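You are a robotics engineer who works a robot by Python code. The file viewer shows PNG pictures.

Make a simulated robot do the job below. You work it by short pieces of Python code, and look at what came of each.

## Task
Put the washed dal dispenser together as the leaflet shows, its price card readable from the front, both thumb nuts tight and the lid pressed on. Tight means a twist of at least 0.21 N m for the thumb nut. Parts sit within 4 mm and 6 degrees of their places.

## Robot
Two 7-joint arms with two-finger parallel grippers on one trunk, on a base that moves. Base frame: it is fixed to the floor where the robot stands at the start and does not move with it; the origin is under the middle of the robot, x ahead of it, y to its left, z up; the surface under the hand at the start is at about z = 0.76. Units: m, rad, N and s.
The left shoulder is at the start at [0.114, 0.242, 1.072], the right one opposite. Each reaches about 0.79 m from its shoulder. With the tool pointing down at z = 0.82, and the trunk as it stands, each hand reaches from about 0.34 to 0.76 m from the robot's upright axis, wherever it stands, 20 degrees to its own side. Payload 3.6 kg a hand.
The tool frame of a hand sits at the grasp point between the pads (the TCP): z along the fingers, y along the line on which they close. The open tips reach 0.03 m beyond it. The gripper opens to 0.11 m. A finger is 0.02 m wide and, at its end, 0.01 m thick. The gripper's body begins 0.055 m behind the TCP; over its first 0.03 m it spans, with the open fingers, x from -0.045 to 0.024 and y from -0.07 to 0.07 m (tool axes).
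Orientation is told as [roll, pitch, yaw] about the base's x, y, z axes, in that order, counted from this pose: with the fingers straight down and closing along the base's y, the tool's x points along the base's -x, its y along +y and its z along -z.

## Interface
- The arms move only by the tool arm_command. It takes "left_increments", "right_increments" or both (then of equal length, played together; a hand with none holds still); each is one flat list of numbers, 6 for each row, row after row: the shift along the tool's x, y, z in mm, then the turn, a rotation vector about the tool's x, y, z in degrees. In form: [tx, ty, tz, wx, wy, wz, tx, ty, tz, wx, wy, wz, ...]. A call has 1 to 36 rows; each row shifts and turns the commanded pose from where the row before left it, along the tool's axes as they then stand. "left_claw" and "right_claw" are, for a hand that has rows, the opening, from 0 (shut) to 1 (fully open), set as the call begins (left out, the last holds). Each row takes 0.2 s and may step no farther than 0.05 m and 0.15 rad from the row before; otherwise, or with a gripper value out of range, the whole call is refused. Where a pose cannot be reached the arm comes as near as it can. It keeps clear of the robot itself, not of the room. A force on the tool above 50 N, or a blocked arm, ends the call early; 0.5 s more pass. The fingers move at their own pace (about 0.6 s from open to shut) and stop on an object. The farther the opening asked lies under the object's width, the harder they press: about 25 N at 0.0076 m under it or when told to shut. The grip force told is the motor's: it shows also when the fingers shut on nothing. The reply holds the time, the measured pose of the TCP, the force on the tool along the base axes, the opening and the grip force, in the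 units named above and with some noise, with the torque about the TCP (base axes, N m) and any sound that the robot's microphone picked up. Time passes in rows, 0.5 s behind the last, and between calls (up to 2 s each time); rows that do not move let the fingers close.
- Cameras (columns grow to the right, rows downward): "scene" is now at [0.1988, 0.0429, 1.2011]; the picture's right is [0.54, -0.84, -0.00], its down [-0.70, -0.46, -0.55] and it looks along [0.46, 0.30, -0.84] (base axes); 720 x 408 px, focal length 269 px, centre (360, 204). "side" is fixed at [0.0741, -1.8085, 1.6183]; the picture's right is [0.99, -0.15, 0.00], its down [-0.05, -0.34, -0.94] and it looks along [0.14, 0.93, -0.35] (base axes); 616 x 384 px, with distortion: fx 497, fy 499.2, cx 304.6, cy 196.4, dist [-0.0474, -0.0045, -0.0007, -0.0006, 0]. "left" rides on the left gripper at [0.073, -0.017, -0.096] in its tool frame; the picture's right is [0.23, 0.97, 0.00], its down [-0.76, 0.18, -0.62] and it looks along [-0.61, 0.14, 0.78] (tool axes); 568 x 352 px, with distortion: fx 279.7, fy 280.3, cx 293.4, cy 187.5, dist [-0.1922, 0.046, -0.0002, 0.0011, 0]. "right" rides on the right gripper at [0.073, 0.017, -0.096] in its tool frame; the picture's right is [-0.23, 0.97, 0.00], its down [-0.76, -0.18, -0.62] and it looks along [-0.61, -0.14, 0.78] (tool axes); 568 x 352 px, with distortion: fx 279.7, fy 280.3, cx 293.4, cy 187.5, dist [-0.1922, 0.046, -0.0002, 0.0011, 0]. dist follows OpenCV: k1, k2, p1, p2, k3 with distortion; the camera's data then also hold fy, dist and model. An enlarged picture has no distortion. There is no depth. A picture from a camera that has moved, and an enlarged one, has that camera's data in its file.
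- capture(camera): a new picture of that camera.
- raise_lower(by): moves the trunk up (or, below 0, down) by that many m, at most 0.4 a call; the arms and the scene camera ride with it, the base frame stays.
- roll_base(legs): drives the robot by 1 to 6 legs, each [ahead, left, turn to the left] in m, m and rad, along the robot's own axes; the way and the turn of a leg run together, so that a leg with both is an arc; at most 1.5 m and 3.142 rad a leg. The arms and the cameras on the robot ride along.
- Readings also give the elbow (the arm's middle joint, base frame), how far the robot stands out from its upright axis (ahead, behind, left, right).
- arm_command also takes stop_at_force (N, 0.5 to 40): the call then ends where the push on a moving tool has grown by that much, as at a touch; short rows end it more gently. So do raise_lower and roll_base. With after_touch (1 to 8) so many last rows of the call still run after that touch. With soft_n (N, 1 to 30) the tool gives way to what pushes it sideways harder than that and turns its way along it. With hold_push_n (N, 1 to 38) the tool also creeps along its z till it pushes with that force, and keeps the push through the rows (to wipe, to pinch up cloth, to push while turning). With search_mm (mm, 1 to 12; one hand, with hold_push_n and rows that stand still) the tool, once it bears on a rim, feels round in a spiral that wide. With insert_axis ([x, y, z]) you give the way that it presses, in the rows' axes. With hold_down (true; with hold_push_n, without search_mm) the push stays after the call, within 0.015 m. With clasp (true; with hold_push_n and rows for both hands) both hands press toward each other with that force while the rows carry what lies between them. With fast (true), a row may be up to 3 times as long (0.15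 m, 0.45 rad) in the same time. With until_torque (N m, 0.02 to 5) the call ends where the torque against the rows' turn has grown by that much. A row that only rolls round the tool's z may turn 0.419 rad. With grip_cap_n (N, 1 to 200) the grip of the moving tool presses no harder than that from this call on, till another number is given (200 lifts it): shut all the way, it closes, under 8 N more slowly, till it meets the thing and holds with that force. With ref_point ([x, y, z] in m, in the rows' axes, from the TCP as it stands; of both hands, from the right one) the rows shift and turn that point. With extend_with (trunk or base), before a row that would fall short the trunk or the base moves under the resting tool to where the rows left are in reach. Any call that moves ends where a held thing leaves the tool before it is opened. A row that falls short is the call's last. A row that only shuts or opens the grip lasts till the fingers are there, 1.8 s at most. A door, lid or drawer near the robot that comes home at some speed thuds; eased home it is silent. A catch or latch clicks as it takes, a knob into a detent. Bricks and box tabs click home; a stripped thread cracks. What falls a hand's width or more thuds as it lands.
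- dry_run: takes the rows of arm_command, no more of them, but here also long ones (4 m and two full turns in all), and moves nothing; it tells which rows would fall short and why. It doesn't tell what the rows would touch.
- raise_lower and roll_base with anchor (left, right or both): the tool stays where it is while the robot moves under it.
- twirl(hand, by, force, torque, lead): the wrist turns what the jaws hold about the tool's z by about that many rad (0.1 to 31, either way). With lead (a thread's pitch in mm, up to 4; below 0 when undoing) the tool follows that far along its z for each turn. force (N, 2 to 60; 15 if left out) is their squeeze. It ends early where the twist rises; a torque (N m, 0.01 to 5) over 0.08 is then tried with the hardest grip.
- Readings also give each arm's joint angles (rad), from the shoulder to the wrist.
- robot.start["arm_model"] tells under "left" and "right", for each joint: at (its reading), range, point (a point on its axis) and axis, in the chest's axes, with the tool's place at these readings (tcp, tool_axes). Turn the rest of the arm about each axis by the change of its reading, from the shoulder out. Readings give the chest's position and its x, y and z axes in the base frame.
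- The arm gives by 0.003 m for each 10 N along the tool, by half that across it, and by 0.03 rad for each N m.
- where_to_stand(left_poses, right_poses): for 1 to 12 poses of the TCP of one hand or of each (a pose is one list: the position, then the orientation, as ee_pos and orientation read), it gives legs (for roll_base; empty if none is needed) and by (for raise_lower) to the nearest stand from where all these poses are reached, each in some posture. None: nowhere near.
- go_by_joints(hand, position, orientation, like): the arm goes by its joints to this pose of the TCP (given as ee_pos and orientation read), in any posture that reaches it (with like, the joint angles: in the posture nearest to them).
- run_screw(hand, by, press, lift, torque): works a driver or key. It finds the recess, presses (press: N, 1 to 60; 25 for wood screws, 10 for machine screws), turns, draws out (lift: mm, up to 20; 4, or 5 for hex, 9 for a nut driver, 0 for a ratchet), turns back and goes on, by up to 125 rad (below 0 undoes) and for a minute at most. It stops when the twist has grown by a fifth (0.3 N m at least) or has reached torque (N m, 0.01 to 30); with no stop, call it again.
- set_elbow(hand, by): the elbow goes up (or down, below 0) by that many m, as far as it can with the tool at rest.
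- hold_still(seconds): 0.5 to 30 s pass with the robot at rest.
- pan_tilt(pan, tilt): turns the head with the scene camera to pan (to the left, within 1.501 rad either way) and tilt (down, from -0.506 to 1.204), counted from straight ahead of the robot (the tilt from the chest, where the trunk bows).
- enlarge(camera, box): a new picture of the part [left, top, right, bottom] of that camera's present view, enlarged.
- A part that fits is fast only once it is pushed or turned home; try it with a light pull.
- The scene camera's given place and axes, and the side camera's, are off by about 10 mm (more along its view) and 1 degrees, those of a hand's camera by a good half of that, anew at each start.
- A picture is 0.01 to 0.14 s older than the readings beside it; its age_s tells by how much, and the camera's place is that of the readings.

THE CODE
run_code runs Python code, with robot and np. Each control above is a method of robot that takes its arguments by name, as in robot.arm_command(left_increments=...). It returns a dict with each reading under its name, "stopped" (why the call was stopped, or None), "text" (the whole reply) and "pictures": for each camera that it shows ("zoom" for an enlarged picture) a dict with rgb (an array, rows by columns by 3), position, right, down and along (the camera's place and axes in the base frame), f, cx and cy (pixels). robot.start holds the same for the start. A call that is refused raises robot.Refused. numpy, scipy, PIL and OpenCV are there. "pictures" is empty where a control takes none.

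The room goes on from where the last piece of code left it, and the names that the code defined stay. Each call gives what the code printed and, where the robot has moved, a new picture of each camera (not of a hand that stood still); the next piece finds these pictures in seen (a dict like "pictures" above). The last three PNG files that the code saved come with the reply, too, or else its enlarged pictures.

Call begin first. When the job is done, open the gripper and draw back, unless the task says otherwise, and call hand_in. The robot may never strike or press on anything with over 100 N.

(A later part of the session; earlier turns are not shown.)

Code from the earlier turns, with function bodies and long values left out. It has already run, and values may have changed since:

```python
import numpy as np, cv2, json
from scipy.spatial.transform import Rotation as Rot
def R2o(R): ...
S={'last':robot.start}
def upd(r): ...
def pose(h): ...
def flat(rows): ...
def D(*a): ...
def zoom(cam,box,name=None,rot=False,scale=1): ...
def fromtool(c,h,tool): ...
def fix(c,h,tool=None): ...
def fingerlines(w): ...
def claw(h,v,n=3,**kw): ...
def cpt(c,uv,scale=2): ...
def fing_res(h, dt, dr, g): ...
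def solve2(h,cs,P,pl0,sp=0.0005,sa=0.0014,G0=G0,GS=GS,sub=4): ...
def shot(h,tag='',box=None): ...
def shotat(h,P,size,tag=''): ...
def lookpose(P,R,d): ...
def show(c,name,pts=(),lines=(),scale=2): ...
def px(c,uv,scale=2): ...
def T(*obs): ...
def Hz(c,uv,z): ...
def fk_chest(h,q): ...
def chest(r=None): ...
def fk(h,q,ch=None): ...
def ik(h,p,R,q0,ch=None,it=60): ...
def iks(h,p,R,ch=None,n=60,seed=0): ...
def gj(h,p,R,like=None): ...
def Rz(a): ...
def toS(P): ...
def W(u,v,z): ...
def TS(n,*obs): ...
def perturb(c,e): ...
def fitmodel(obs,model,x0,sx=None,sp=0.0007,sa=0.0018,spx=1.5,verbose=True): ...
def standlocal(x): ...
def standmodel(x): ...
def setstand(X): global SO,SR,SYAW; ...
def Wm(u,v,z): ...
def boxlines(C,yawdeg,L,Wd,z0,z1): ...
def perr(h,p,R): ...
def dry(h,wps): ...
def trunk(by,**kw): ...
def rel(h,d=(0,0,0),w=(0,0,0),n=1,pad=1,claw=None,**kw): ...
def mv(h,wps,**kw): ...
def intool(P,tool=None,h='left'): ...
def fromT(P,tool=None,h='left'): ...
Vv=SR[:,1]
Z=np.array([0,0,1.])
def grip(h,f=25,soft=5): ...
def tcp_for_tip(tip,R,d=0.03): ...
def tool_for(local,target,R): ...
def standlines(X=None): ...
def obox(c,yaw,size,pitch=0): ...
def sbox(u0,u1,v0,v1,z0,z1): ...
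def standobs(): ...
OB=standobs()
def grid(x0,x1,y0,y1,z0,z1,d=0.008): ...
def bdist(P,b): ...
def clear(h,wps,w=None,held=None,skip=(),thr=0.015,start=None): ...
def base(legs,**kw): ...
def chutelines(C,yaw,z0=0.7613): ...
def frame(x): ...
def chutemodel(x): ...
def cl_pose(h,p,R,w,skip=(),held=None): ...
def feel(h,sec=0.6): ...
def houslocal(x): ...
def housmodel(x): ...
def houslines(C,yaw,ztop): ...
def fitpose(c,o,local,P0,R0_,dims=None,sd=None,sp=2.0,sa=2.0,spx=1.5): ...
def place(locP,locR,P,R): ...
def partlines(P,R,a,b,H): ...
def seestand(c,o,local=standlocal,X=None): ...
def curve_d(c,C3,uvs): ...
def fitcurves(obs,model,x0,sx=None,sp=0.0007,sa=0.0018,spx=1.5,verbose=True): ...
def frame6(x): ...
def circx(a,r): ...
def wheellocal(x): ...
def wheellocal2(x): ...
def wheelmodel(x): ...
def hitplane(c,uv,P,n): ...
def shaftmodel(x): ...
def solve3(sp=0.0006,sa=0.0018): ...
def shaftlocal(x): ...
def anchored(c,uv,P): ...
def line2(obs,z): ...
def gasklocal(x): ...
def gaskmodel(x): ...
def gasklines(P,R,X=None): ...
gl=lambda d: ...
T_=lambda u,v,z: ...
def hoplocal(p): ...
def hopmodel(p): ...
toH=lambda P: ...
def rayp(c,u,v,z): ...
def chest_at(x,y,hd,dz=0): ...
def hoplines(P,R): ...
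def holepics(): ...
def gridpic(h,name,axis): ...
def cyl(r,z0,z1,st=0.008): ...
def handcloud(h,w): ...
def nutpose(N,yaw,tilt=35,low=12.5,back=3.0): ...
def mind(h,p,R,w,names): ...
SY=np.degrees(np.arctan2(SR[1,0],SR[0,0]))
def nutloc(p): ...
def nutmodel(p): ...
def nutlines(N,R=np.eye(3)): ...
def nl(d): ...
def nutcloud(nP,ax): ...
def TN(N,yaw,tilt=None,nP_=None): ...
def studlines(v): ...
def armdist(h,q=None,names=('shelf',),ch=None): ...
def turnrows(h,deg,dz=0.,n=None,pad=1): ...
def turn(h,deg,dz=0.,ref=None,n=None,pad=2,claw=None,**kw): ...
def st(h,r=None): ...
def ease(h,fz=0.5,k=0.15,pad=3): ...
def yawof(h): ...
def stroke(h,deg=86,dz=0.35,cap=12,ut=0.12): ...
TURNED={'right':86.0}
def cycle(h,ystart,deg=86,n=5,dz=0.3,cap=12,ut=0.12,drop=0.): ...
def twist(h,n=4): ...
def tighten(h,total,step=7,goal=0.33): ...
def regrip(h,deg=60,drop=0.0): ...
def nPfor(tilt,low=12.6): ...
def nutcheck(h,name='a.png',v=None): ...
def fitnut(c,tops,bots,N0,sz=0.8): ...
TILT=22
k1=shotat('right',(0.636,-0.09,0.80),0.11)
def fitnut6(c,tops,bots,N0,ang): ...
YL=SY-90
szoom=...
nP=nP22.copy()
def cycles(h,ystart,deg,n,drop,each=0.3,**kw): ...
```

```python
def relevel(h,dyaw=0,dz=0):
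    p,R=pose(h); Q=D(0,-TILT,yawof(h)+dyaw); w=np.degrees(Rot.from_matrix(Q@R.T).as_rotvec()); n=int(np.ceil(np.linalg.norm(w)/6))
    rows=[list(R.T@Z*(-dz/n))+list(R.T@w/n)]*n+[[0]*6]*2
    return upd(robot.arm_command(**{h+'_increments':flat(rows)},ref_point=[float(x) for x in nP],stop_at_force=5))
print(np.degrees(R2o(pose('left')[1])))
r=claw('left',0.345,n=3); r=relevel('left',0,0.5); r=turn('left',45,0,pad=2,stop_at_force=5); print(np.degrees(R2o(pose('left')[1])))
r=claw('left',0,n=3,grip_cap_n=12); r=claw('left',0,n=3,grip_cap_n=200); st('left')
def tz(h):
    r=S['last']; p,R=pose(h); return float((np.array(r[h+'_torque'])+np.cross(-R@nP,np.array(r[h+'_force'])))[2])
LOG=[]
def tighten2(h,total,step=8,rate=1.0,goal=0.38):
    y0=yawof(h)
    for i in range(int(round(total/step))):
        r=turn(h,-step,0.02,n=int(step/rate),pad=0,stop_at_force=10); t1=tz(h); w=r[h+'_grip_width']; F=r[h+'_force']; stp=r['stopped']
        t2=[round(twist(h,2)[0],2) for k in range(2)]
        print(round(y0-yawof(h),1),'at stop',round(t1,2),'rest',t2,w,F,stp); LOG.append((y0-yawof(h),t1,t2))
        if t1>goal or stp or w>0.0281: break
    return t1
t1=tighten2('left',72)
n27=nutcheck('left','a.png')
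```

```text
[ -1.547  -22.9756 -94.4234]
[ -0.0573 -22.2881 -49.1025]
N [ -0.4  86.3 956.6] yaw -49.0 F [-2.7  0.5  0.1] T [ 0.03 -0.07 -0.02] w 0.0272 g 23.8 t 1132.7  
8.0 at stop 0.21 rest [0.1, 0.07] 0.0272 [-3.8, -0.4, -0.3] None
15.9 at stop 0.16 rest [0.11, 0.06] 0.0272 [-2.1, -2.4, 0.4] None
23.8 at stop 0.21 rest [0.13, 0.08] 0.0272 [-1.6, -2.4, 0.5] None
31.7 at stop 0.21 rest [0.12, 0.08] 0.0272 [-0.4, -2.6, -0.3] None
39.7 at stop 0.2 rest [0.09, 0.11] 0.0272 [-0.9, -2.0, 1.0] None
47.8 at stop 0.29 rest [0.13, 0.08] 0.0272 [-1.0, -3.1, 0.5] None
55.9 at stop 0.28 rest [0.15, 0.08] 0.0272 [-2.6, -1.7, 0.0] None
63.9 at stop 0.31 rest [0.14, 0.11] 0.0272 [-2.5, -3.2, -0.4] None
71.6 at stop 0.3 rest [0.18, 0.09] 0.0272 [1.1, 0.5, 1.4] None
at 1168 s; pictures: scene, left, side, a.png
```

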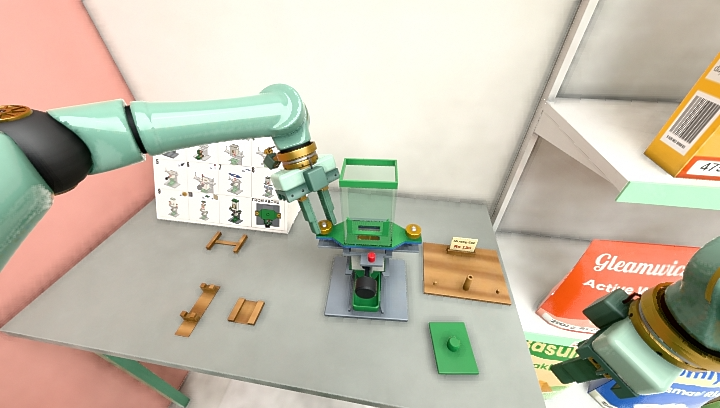

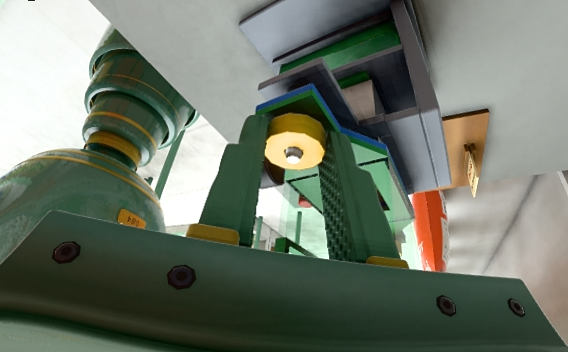

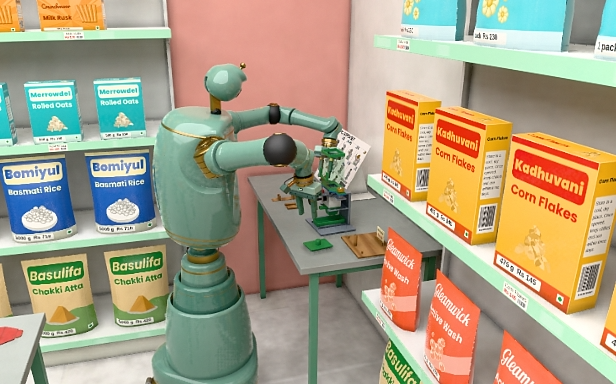

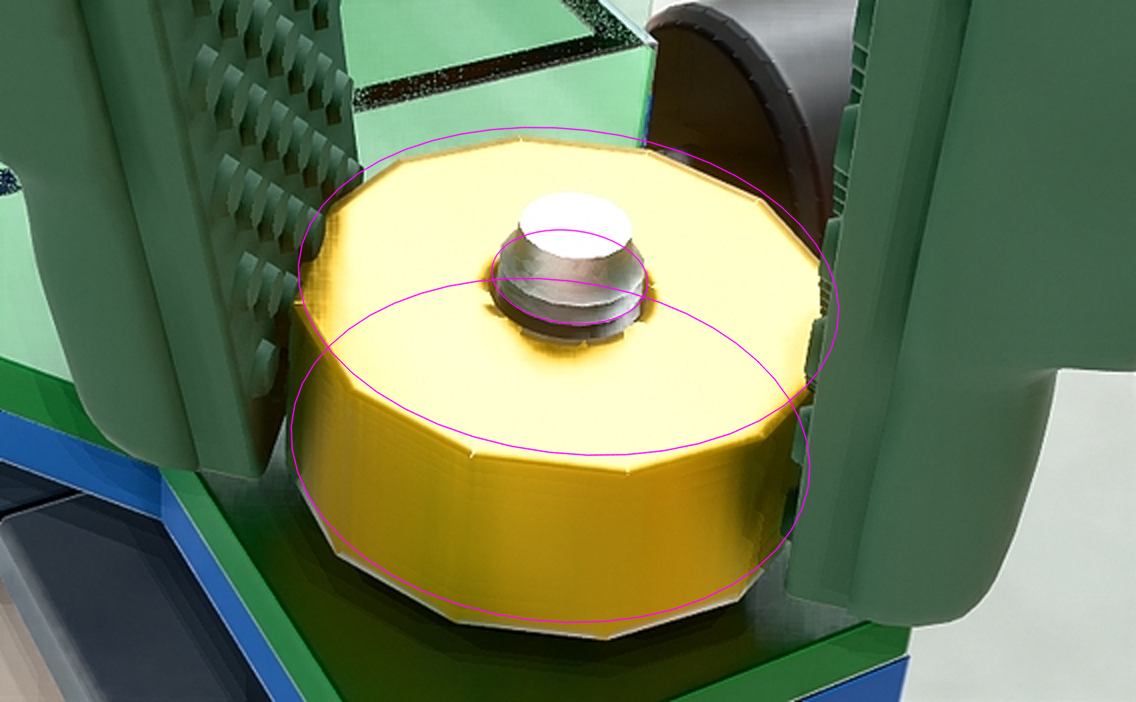

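```python
r=claw('left',0.345,n=3); r=relevel('left',0,0.2); r=turn('left',45,0,pad=2,stop_at_force=5)
r=claw('left',0,n=3,grip_cap_n=12); r=claw('left',0,n=3,grip_cap_n=200); st('left')
t1=tighten2('left',42,step=7,rate=0.7,goal=0.40)
n28=nutcheck('left','a.png')
```

```text
N [  0.5  86.1 957.2] yaw -75.9 F [1.6 0.5 0. ] T [-0.03  0.    0.  ] w 0.0272 g 24.2 t 1174.0  
6.9 at stop 0.28 rest [0.16, 0.11] 0.0272 [-0.7, -0.4, 0.0] None
13.9 at stop 0.32 rest [0.14, 0.1] 0.0272 [-2.0, -1.4, 0.9] None
20.8 at stop 0.32 rest [0.19, 0.12] 0.0272 [-1.7, -2.0, -0.3] None
27.7 at stop 0.4 rest [0.19, 0.13] 0.0272 [0.8, 1.0, -0.5] None
at 1191 s; pictures: scene, left, side, a.png
```

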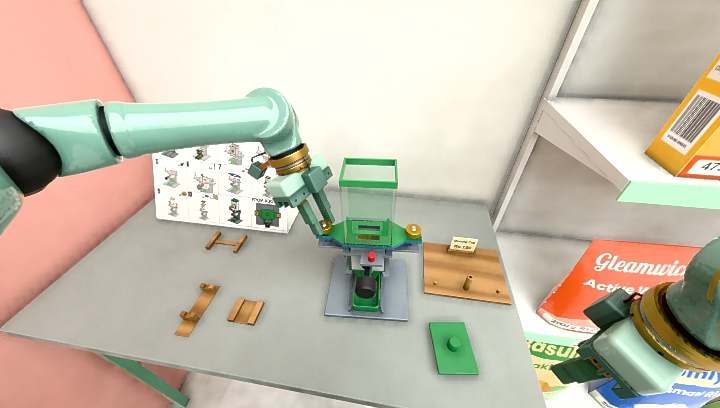

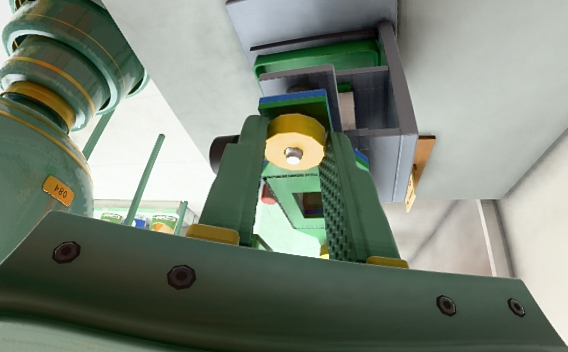

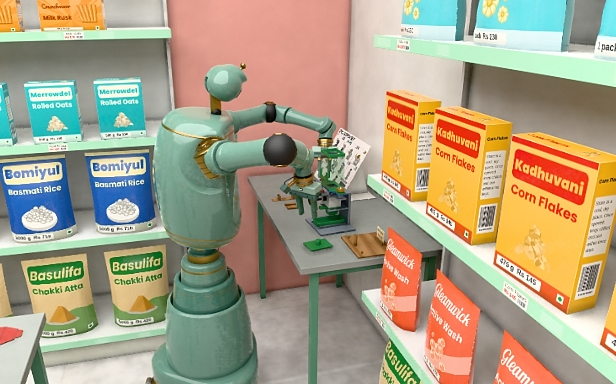

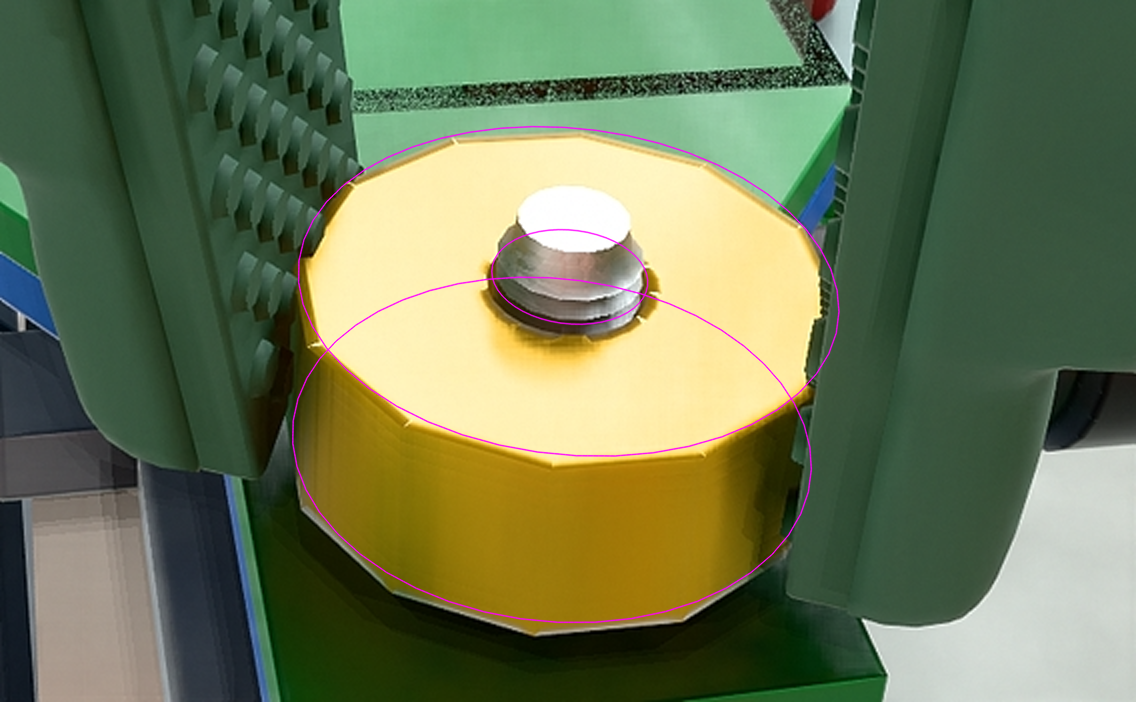

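```python
t1=tighten2('left',10,step=5,rate=0.5,goal=0.45)
r=claw('left',0.36,n=3); n29=nutcheck('left','a.png')
p,R=pose('left')
r=mv('left',[(p-0.045*R[:,2]+0.005*Z,R)],fine=0,stop_at_force=4)
OB['nutLs']=sbox(-15,15,70.5,100.5,940,956)
wp=[((0.40,0.30,1.08),D(0,-22,-70))]
print(dry('left',wp)); clear('left',wp,thr=0.02); r=mv('left',wp,fine=0,claw=1.0)
z2=szoom(Wm(0,0,930),75)
```

```text
5.1 at stop 0.31 rest [0.18, 0.13] 0.0273 [-1.7, -2.2, -0.8] None
10.1 at stop 0.3 rest [0.15, 0.13] 0.0276 [1.6, -1.5, 0.0] None
left pos [0.4762 0.2267 1.0223] ori [  -0.1  -22.1 -114.2] F [-0.7, -0.5, -0.3] T [-0.04, 0.03, -0.01] w 0.0394 g 0.1
   left joints allow a turn about the tool's z of: [2.967, -4.189] | stops so far: 1 t= 1203.8
   err [ 2.2 -0.8 -0.8] [-0.04 -0.1   0.04] q [1.892, 0.803, -1.749, 1.459, 2.599, -1.737, -0.838]
every row is in reach
True
close: {}
left pos [0.3979 0.299  1.0811] ori [  0.5 -21.9 -70. ] F [0.2, 0.6, 0.0] T [-0.01, -0.01, -0.02] w 0.1098 g 0.1
   left joints allow a turn about the tool's z of: [3.142, -3.316] | stops so far: 1 t= 1205.8
   err [-2.1 -1.   1.1] [ 0.25 -0.36  0.21] q [2.159, 1.271, -1.817, 1.97, 2.412, -1.6, -0.049]
at 1206 s; pictures: scene, left, side, a.png, b.png
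```

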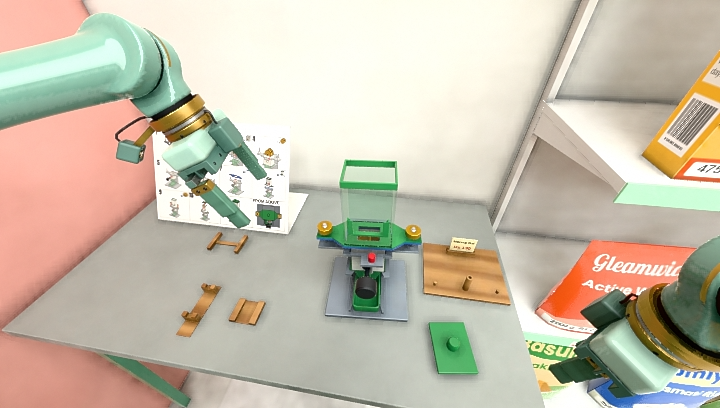

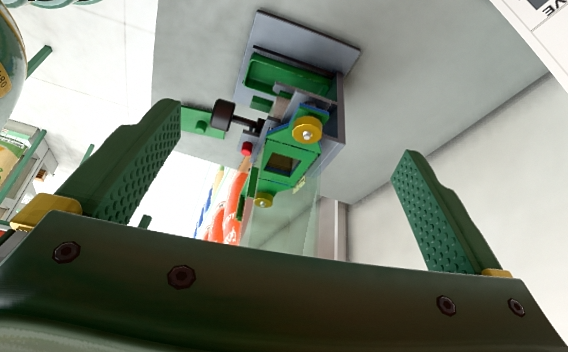

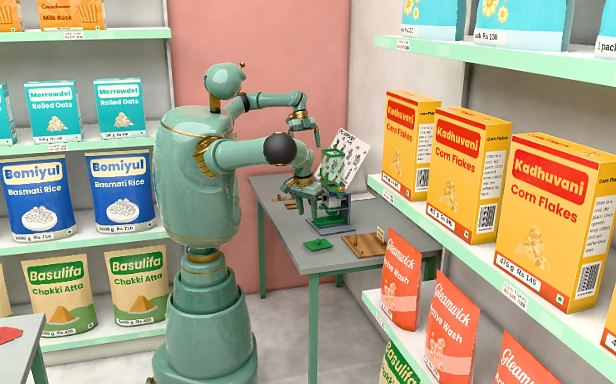

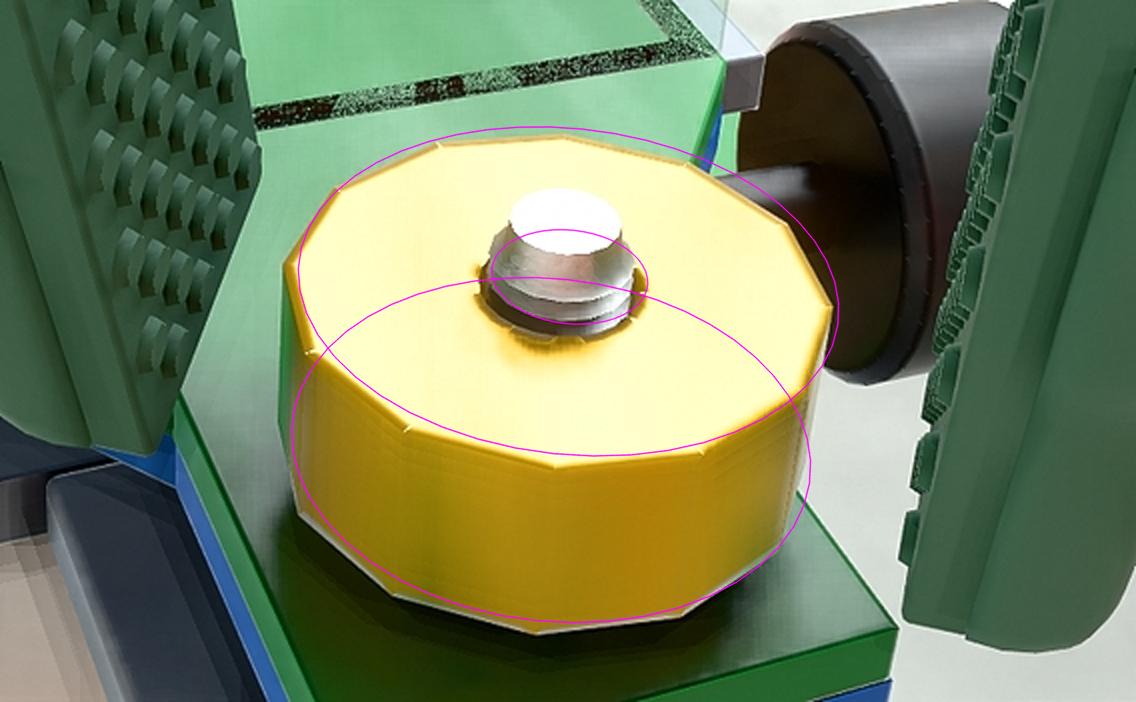

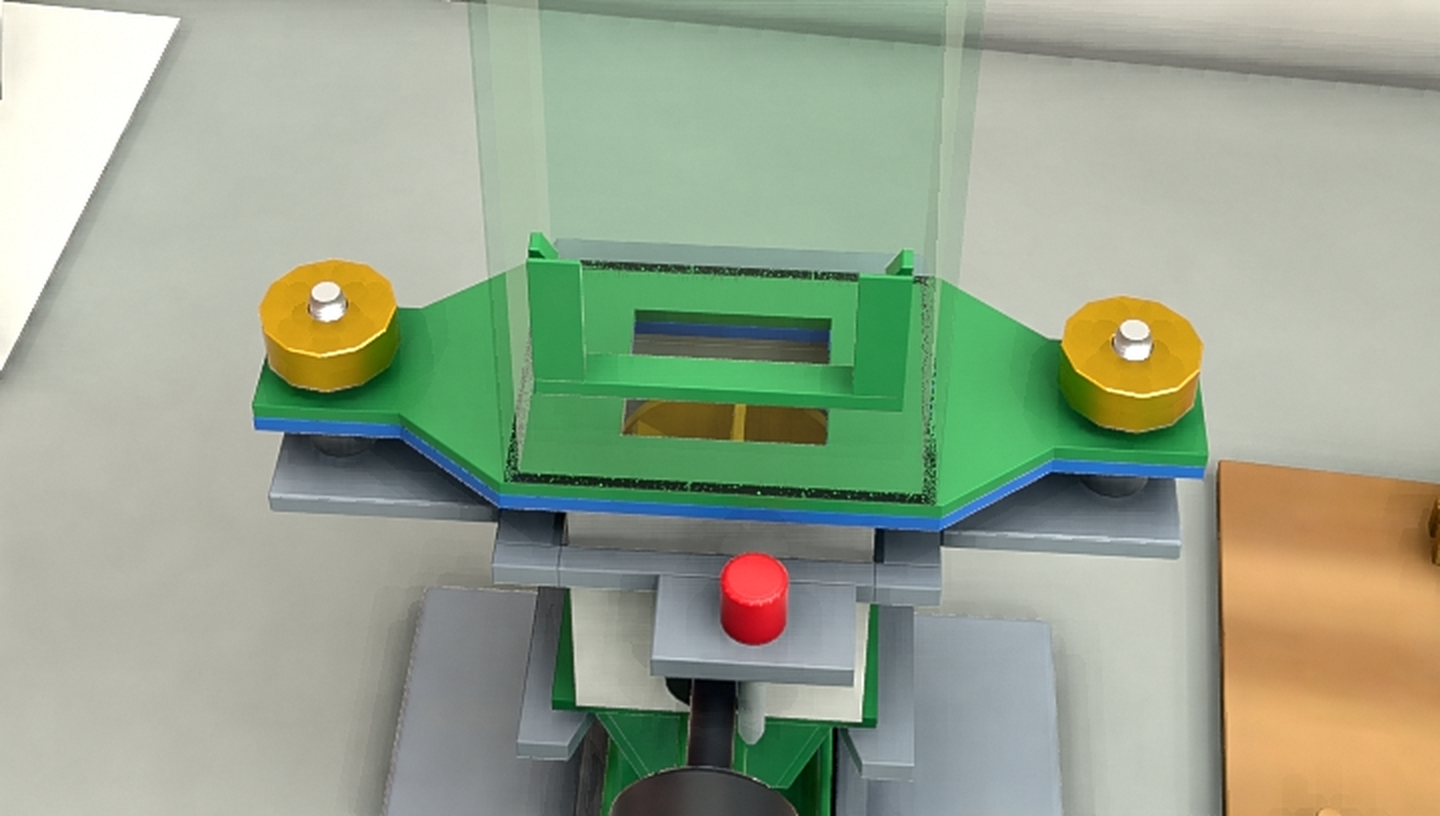

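```python
g1=shotat('left',Wm(-37,0,1000),0.09); show(g1,'a.png')
wp=[(Wm(-55,110,1100),D(0,-15,SY-90-5))]
print(dry('left',wp)); m=clear('left',wp,thr=0.04)
if m>0.015:
    r=mv('left',wp,fine=0)
    g2=shotat('left',Wm(-37,0,1000),0.08); show(g2,'b.png')
```

```text
every row is in reach
True
close: {}
left pos [0.4049 0.2146 1.1019] ori [ -0.1 -14.8 -82.7] F [0.7, -0.4, 0.7] T [0.0, 0.0, 0.02] w 0.1098 g 0.0
   left joints allow a turn about the tool's z of: [3.84, -3.491] | stops so far: 1 t= 1206.9
   err [-0.   1.7  1.9] [ 0.2   0.14 -0.09] q [2.196, 0.955, -1.82, 1.909, 2.503, -1.667, -0.009]
at 1207 s; pictures: scene, left, side, a.png, b.png
```

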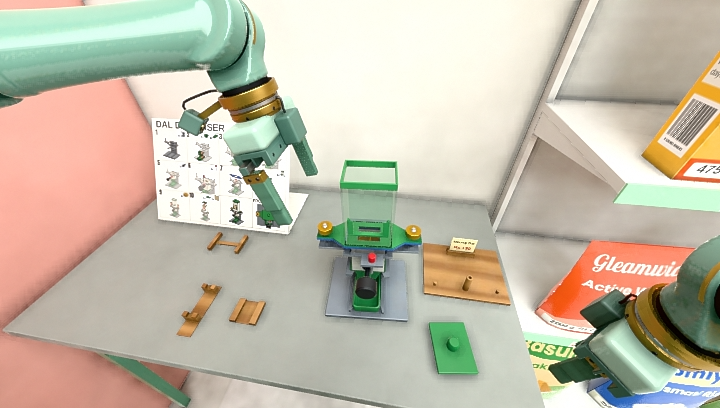

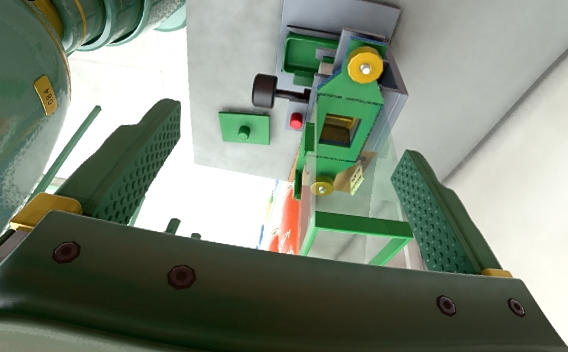

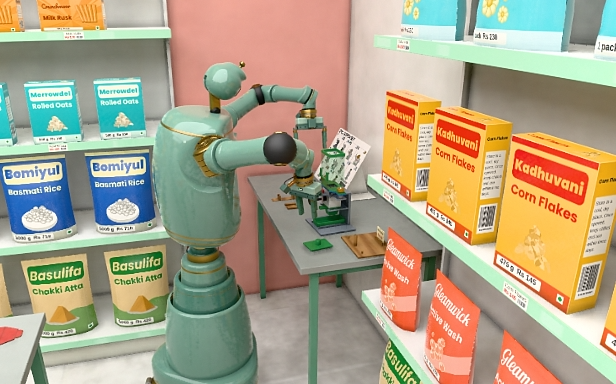

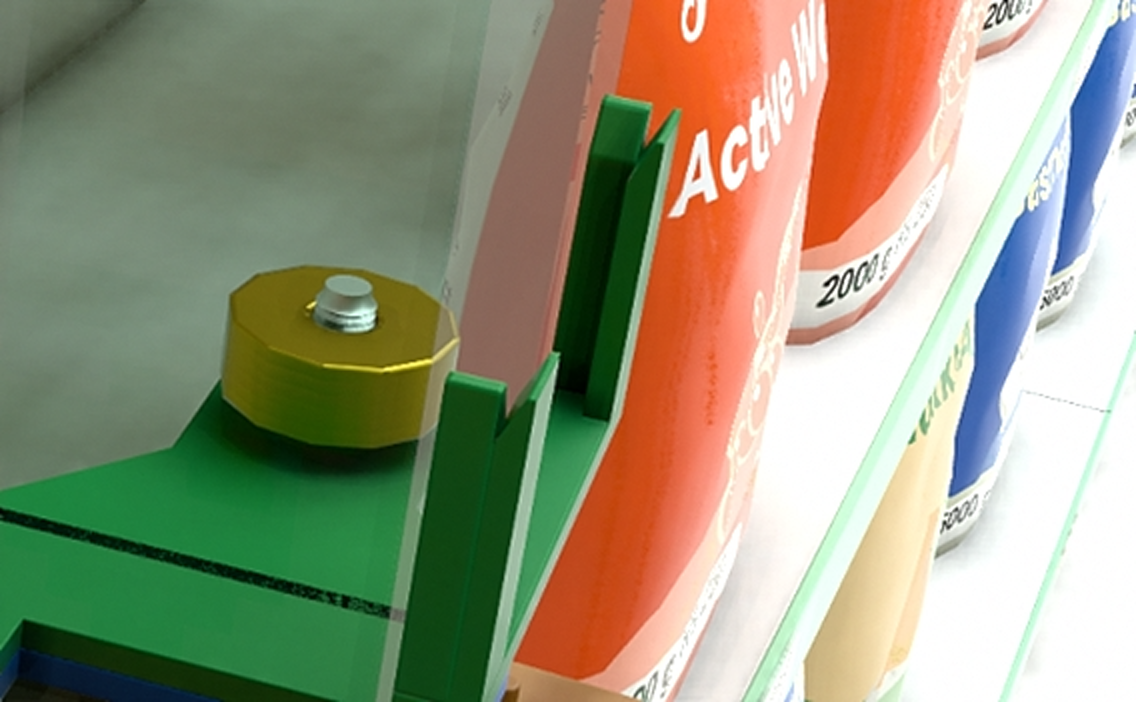

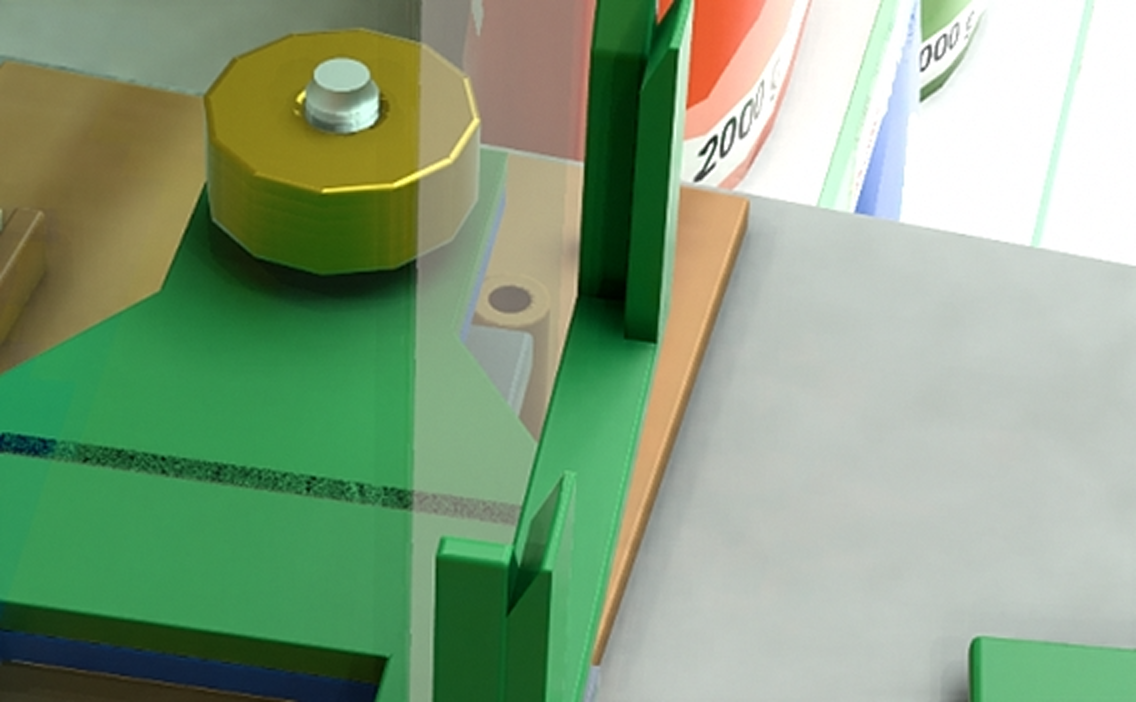

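```python
for nm,c,pts in(('g1',g1,{'earB':(447,380),'earF':(505,391),'cham':(496,437),'lip':(538,387)}),('g2',g2,{'earB':(437,553),'earF':(510,558),'cham':(507,612),'lip':(552,572)})):
    for k,uv in pts.items():
        print(nm,k,np.round(toS(hitplane(c,uv,Wm(0,35.0,0),Vv))*1000,1))
print(toS(T((g1,(506,384)),(g2,(510,546)))[0])*1000, toS(T((g1,(557,353)),(g2,(570,472)))[0])*1000)
# card
for uv in((857,72),(851,61),(256,155),(251,142)): print(np.round(Hz(k1,uv,0.824)*1000,1))
```

```text
g1 earB [ -33.6   35.  1012. ]
g1 earF [ -38.6   35.  1012.2]
g1 cham [ -38.5   35.  1007.7]
g1 lip [ -41.3   35.  1013.3]
g2 earB [ -33.4   35.  1009.5]
g2 earF [ -38.5   35.  1010. ]
g2 cham [ -38.4   35.  1004.8]
g2 lip [ -41.4   35.  1009.2]
[ -39.0359   38.6476 1014.7144] [ -41.8052   30.7231 1014.7133]
[ 641.6 -120.2  824. ]
[ 644.4 -119.9  824. ]
[634.3 -63.4 824. ]
[637.3 -62.4 824. ]
at 1207 s; pictures: none, as the robot has not moved
```

```python
wp=[((0.33,0.28,1.10),D(0,-15,-70))]
print(dry('left',wp)); r=mv('left',wp,fine=0)
wp=[((0.36,-0.17,0.98),D(0,0,25))]
print(dry('right',wp)); r=mv('right',wp,fine=0,claw=0.72)
r=base([[0.095,0.03,0]])
CY=7.5; cf=np.array([np.cos(np.radians(CY)),np.sin(np.radians(CY)),0]); cl=np.array([-cf[1],cf[0],0])
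CT=np.array([0.6375,-0.0903,0.824])   # middle of the front face's top edge
qc=CT-0.004*cf+0.014*Z; Qc=D(0,0,CY)
wp=[((0.55,-0.10,0.95),D(0,0,15)),(qc+0.04*Z,Qc)]
ok=dry('right',wp+[(qc,Qc)]); m=clear('right',wp,w=0.08,thr=0.04)
if ok and m>0.015:
    r=mv('right',wp,step=0.035); print(armdist('right',names=('shelf','hopper')))
    k2=shotat('right',CT-0.02*Z,0.10); show(k2,'a.png')
```

```text
every row is in reach
True
left pos [0.3276 0.2793 1.0958] ori [ -0.2 -15.1 -69.8] F [-0.4, 0.3, 0.6] T [0.01, 0.01, -0.02] w 0.1098 g 0.1
   left joints allow a turn about the tool's z of: [3.316, -2.967] | stops so far: 1 t= 1208.5
   err [-2.4 -0.7 -4.2] [-0.18  0.11  0.17] q [2.311, 1.314, -1.854, 2.224, 2.484, -1.758, 0.246]
every row is in reach
True
right pos [ 0.3584 -0.1673  0.9812] ori [-0.1  0.1 25. ] F [-0.4, -0.6, 1.2] T [0.04, -0.02, 0.03] w 0.0797 g 0.1
   right joints allow a turn about the tool's z of: [2.094, -5.061] | stops so far: 1 t= 1209.9
   err [-1.6  2.7  1.2] [-0.08  0.03  0.04] q [2.232, 0.625, -2.206, 2.089, 2.162, -1.307, 1.197]
left pos [0.4217 0.3101 1.0949] ori [ -0.2 -15.  -69.8] F [0.1, 0.8, 0.1] T [-0.01, 0.01, -0.02] w 0.1098 g 0.1
right pos [ 0.4533 -0.1381  0.9805] ori [ 0.  -0.1 25.2] F [0.6, 0.1, -0.1] T [0.01, 0.06, 0.0] w 0.0797 g 0.0
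   stops so far: 1 t= 1212.1
[0.0363, 0.0308, -0.013] [0.471, 0.309, 0.605, 0.479]
every row is in reach
close: {'fing-card': (26, 1, 1.0)}
right pos [ 0.6336 -0.0903  0.878 ] ori [-0.1 -0.2  7.4] F [0.5, -0.1, 0.0] T [-0.01, 0.03, -0.04] w 0.0797 g 0.0
   right joints allow a turn about the tool's z of: [2.094, -4.189] | stops so far: 1 t= 1215.0
   err [0.1 0.5 0. ] [-0.08 -0.24 -0.11] q [1.78, 0.197, -2.122, 1.054, 2.283, -1.34, 1.005]
{'shelf': 61, 'hopper': 202}
at 1215 s; pictures: scene, right, left, side, a.png
```

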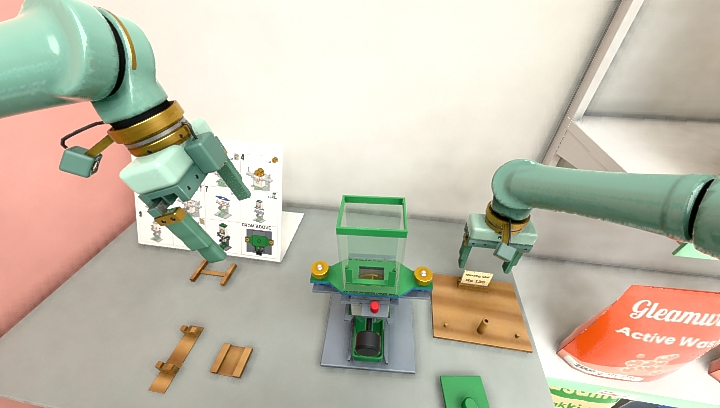

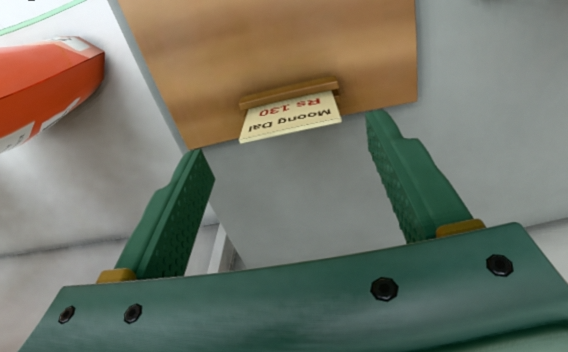

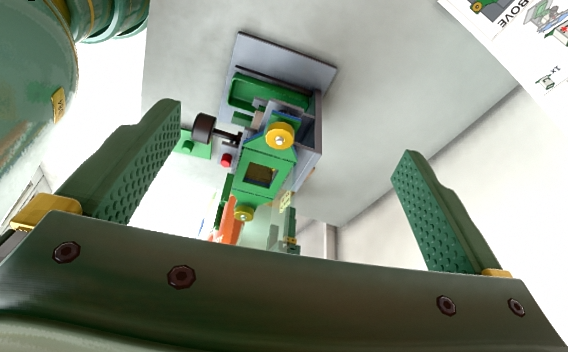

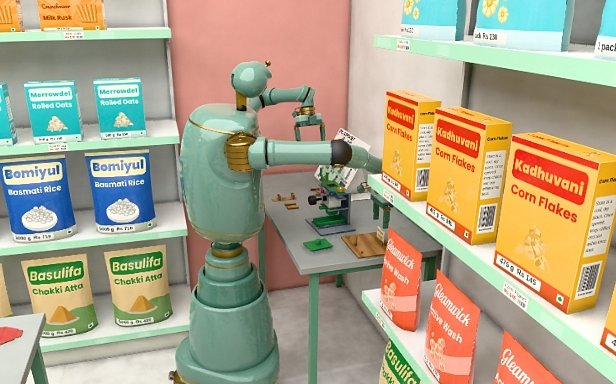

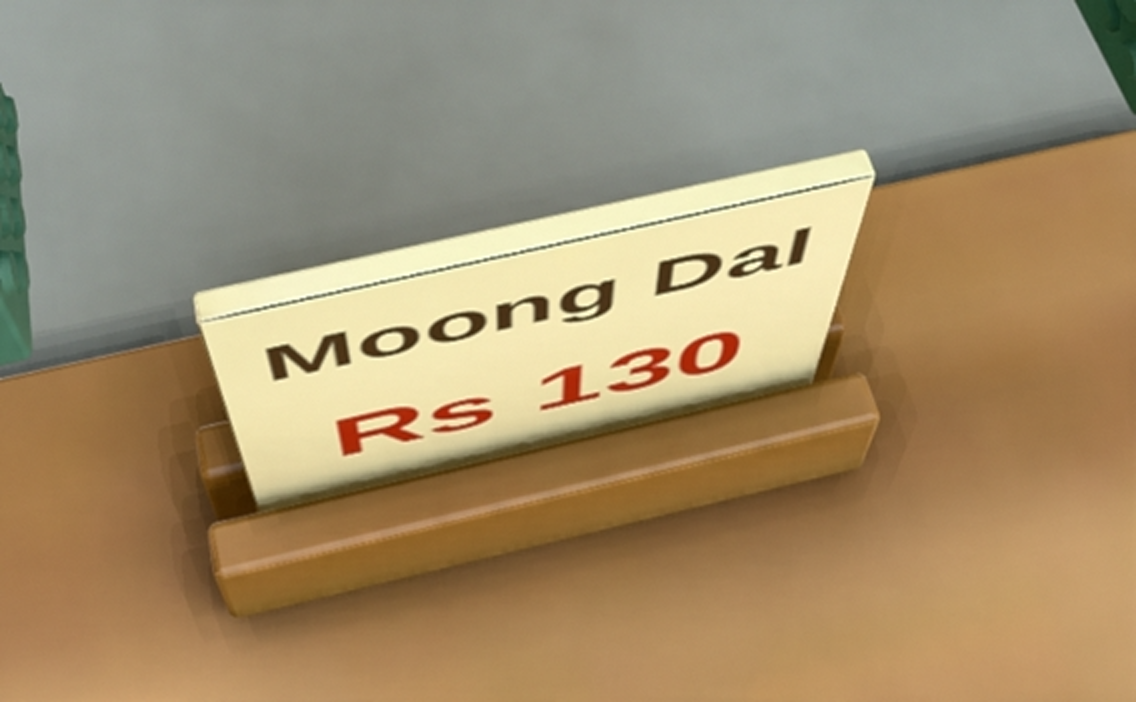

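```python
def cardloc(p):
    w,t=p['w']/2,p['t']
    return {'FL':(0,w,0),'FR':(0,-w,0),'BL':(t,w,0),'BR':(t,-w,0),'sL':(0,w,-p['a']),'sR':(0,-w,-p['b']),'sR1':(0,-w,-p['c'])}
def cardmodel(p):
    R=Rot.from_euler('ZY',[p['yaw'],p['lean']],degrees=True).as_matrix(); c=np.array([p['x'],p['y'],p['z']]); return {k:(c+R@np.array(v,float))/1000 for k,v in cardloc(p).items()}
ok2={'FL':(196,322),'FR':(875,175),'BL':(193,295),'BR':(865,149),'sL':(257,505),'sR':(815,382)}
ok1={'FR':(857,72),'BR':(852,61),'sR1':(863,444)}
CP,cs=fitmodel([(k2,ok2),(k1,ok1)],cardmodel,dict(x=637.5,y=-90.3,z=824,yaw=7.5,lean=0,w=60,t=3,a=42,b=42,c=41),sx={'z':0.7,'lean':1.5,'w':0.5})
cc=cs[0]; tp,tR=k2['tool']
# the card as this hand's own camera sees it
Mc=cardmodel(CP); mid=(Mc['FL']+Mc['FR'])/2; mid=mid-(cc['position']-k2['position']); print(mid)
CY=CP['yaw']; cf=np.array([np.cos(np.radians(CY)),np.sin(np.radians(CY)),0]); cl=np.array([-cf[1],cf[0],0]); CT=mid
qc=CT-0.0038*cf+0.014*Z; Qc=D(0,0,CY)
r=mv('right',[(qc,Qc)],stop_at_force=3); print(armdist('right'))
def cardlines(P,R,w=0.03,t=0.003,H=0.056):
    f=lambda L:[P+R@np.array(q) for q in L]
    return [f([(0,w,0),(0,-w,0),(0,-w,-H),(0,w,-H),(0,w,0),(t,w,0),(t,-w,0),(0,-w,0)])]
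k3=shotat('right',CT-0.015*Z,0.10); show(k3,'a.png',lines=cardlines(CT,Rz(np.radians(CY))))
zoom('side',[355,210,405,250],'c.png',scale=2)
```

```text
{'x': (636.12, 0.81), 'y': (-89.5, 0.63), 'z': (824.1, 0.55), 'yaw': (7.42, 0.18), 'lean': (-0.01, 0.39), 'w': (59.81, 0.33), 't': (2.56, 0.14), 'a': (42.98, 0.9), 'b': (44.73, 0.76), 'c': (42.76, 0.41)}
 view err mm [ 0.15 -0.81  0.44] deg [ 0.03 -0.01 -0.  ] rms 0.5 {}
 view err mm [-0.15  0.81 -0.56] deg [-0.05  0.02  0.02] rms 1.1 {}
[ 0.636  -0.0886  0.8237]
right pos [ 0.6329 -0.0887  0.8396] ori [-0.2  0.5  7.9] F [-0.3, 0.1, -0.1] T [0.04, 0.0, 0.0] w 0.0797 g 0.1
   right joints allow a turn about the tool's z of: [2.269, -4.014] | stops so far: 1 t= 1217.6
   err [0.7 0.4 1.9] [-0.23  0.43  0.48] q [1.693, 0.154, -2.136, 0.956, 2.262, -1.299, 0.946]
{'shelf': 68}
at 1218 s; pictures: scene, right, side, a.png, c.png
```

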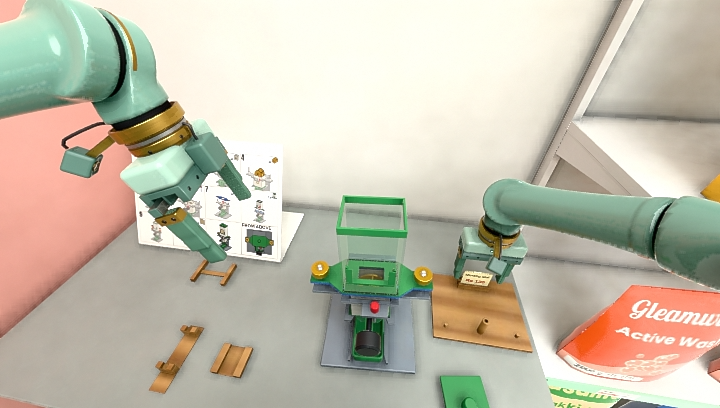

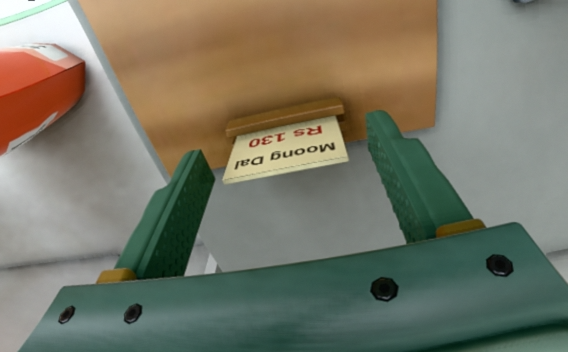

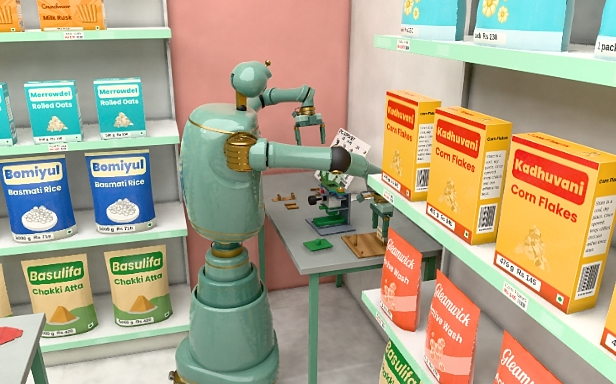

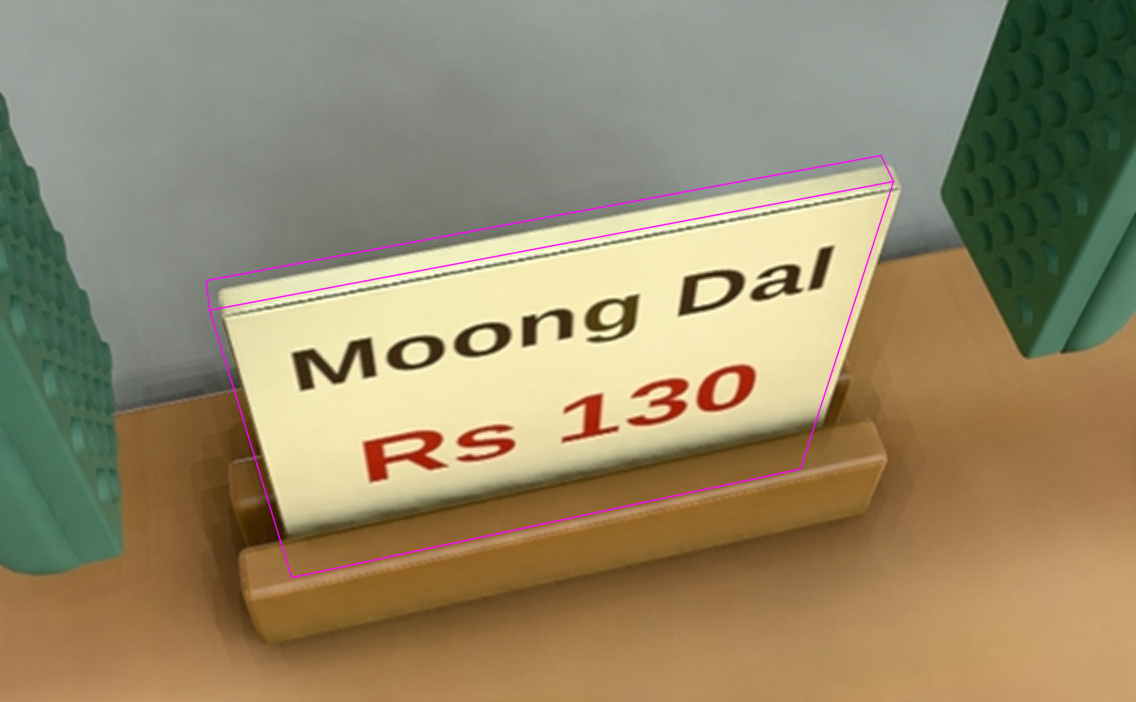

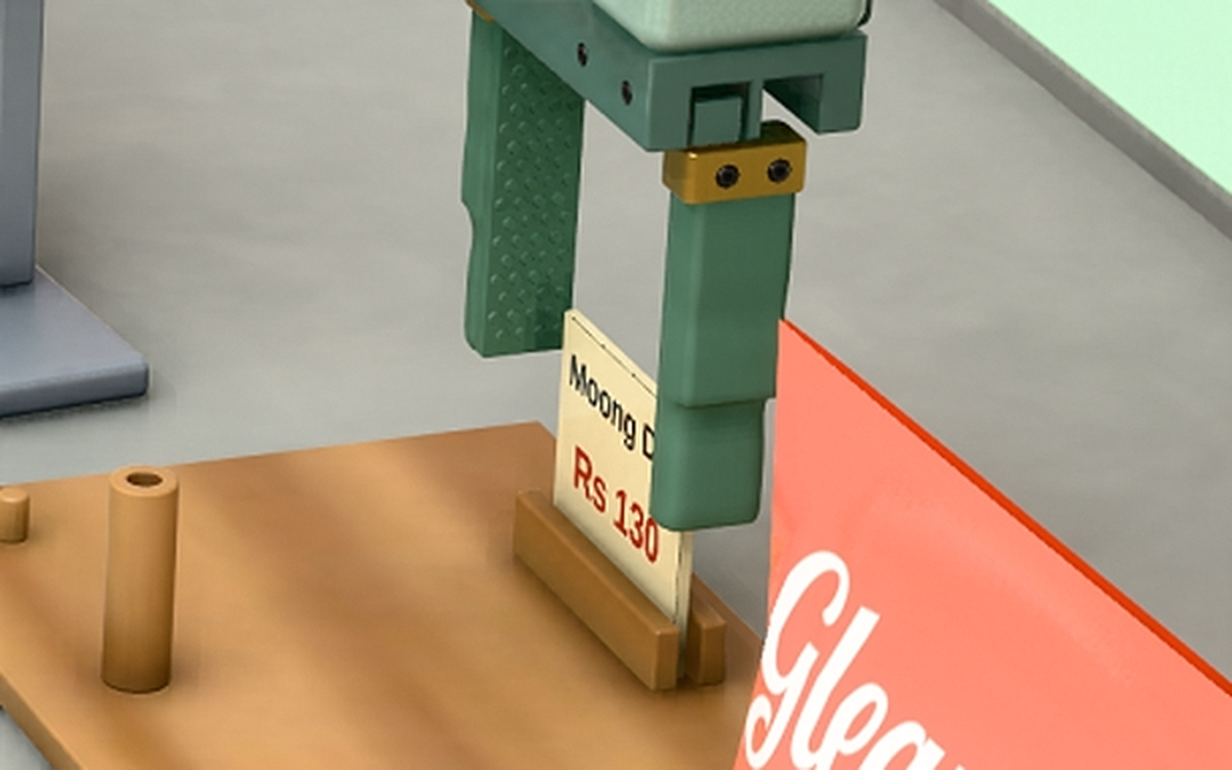

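```python
def cardin(c,o,P0,R0,sp=1.5,sa=1.0):
    P,R,d=fitpose(c,o,lambda d:cardloc({**CP,**d}),P0,R0,dims=dict(a=43.,b=44.5),sd=dict(a=5,b=5),sp=sp,sa=sa)
    tp,tR=c['tool']; L=tR.T@(P-tp); print('card top front middle in tool (mm)',np.round(L*1000,2),'angles',np.round(np.degrees(Rot.from_matrix((tR@np.diag([-1,1,-1])).T@R).as_euler('xyz')),2)); return P,R,L,tR.T@R
P,R_,L,LR=cardin(k3,{'FL':(222,317),'FR':(901,188),'BL':(218,291),'BR':(892,164),'sL':(287,538),'sR':(824,423)},CT,Rz(np.radians(CY)))
p,R=pose('right'); want=np.array([-0.0040,0,0.013]); d=R@(L-want)*1000; print(d)
w=np.degrees(Rot.from_matrix(D(0,0,CY)@R.T).as_rotvec())
r=rel('right',d,w,n=2,pad=2,stop_at_force=3)
r=claw('right',0.61,n=3)
k4=shotat('right',CT-0.015*Z,0.10); show(k4,'a.png')
```

```text
shift mm [-0.49 -0.86 -0.39] turn deg [-0.02  0.08  0.08] rms px 0.54 {'a': 43.9, 'b': 43.53}
card top front middle in tool (mm) [-2.59 -1.11 16.31] angles [ 0.16 -0.37 -0.4 ]
[-1.2731 -1.3056 -3.2955]
at 1220 s; pictures: scene, right, side, a.png
```

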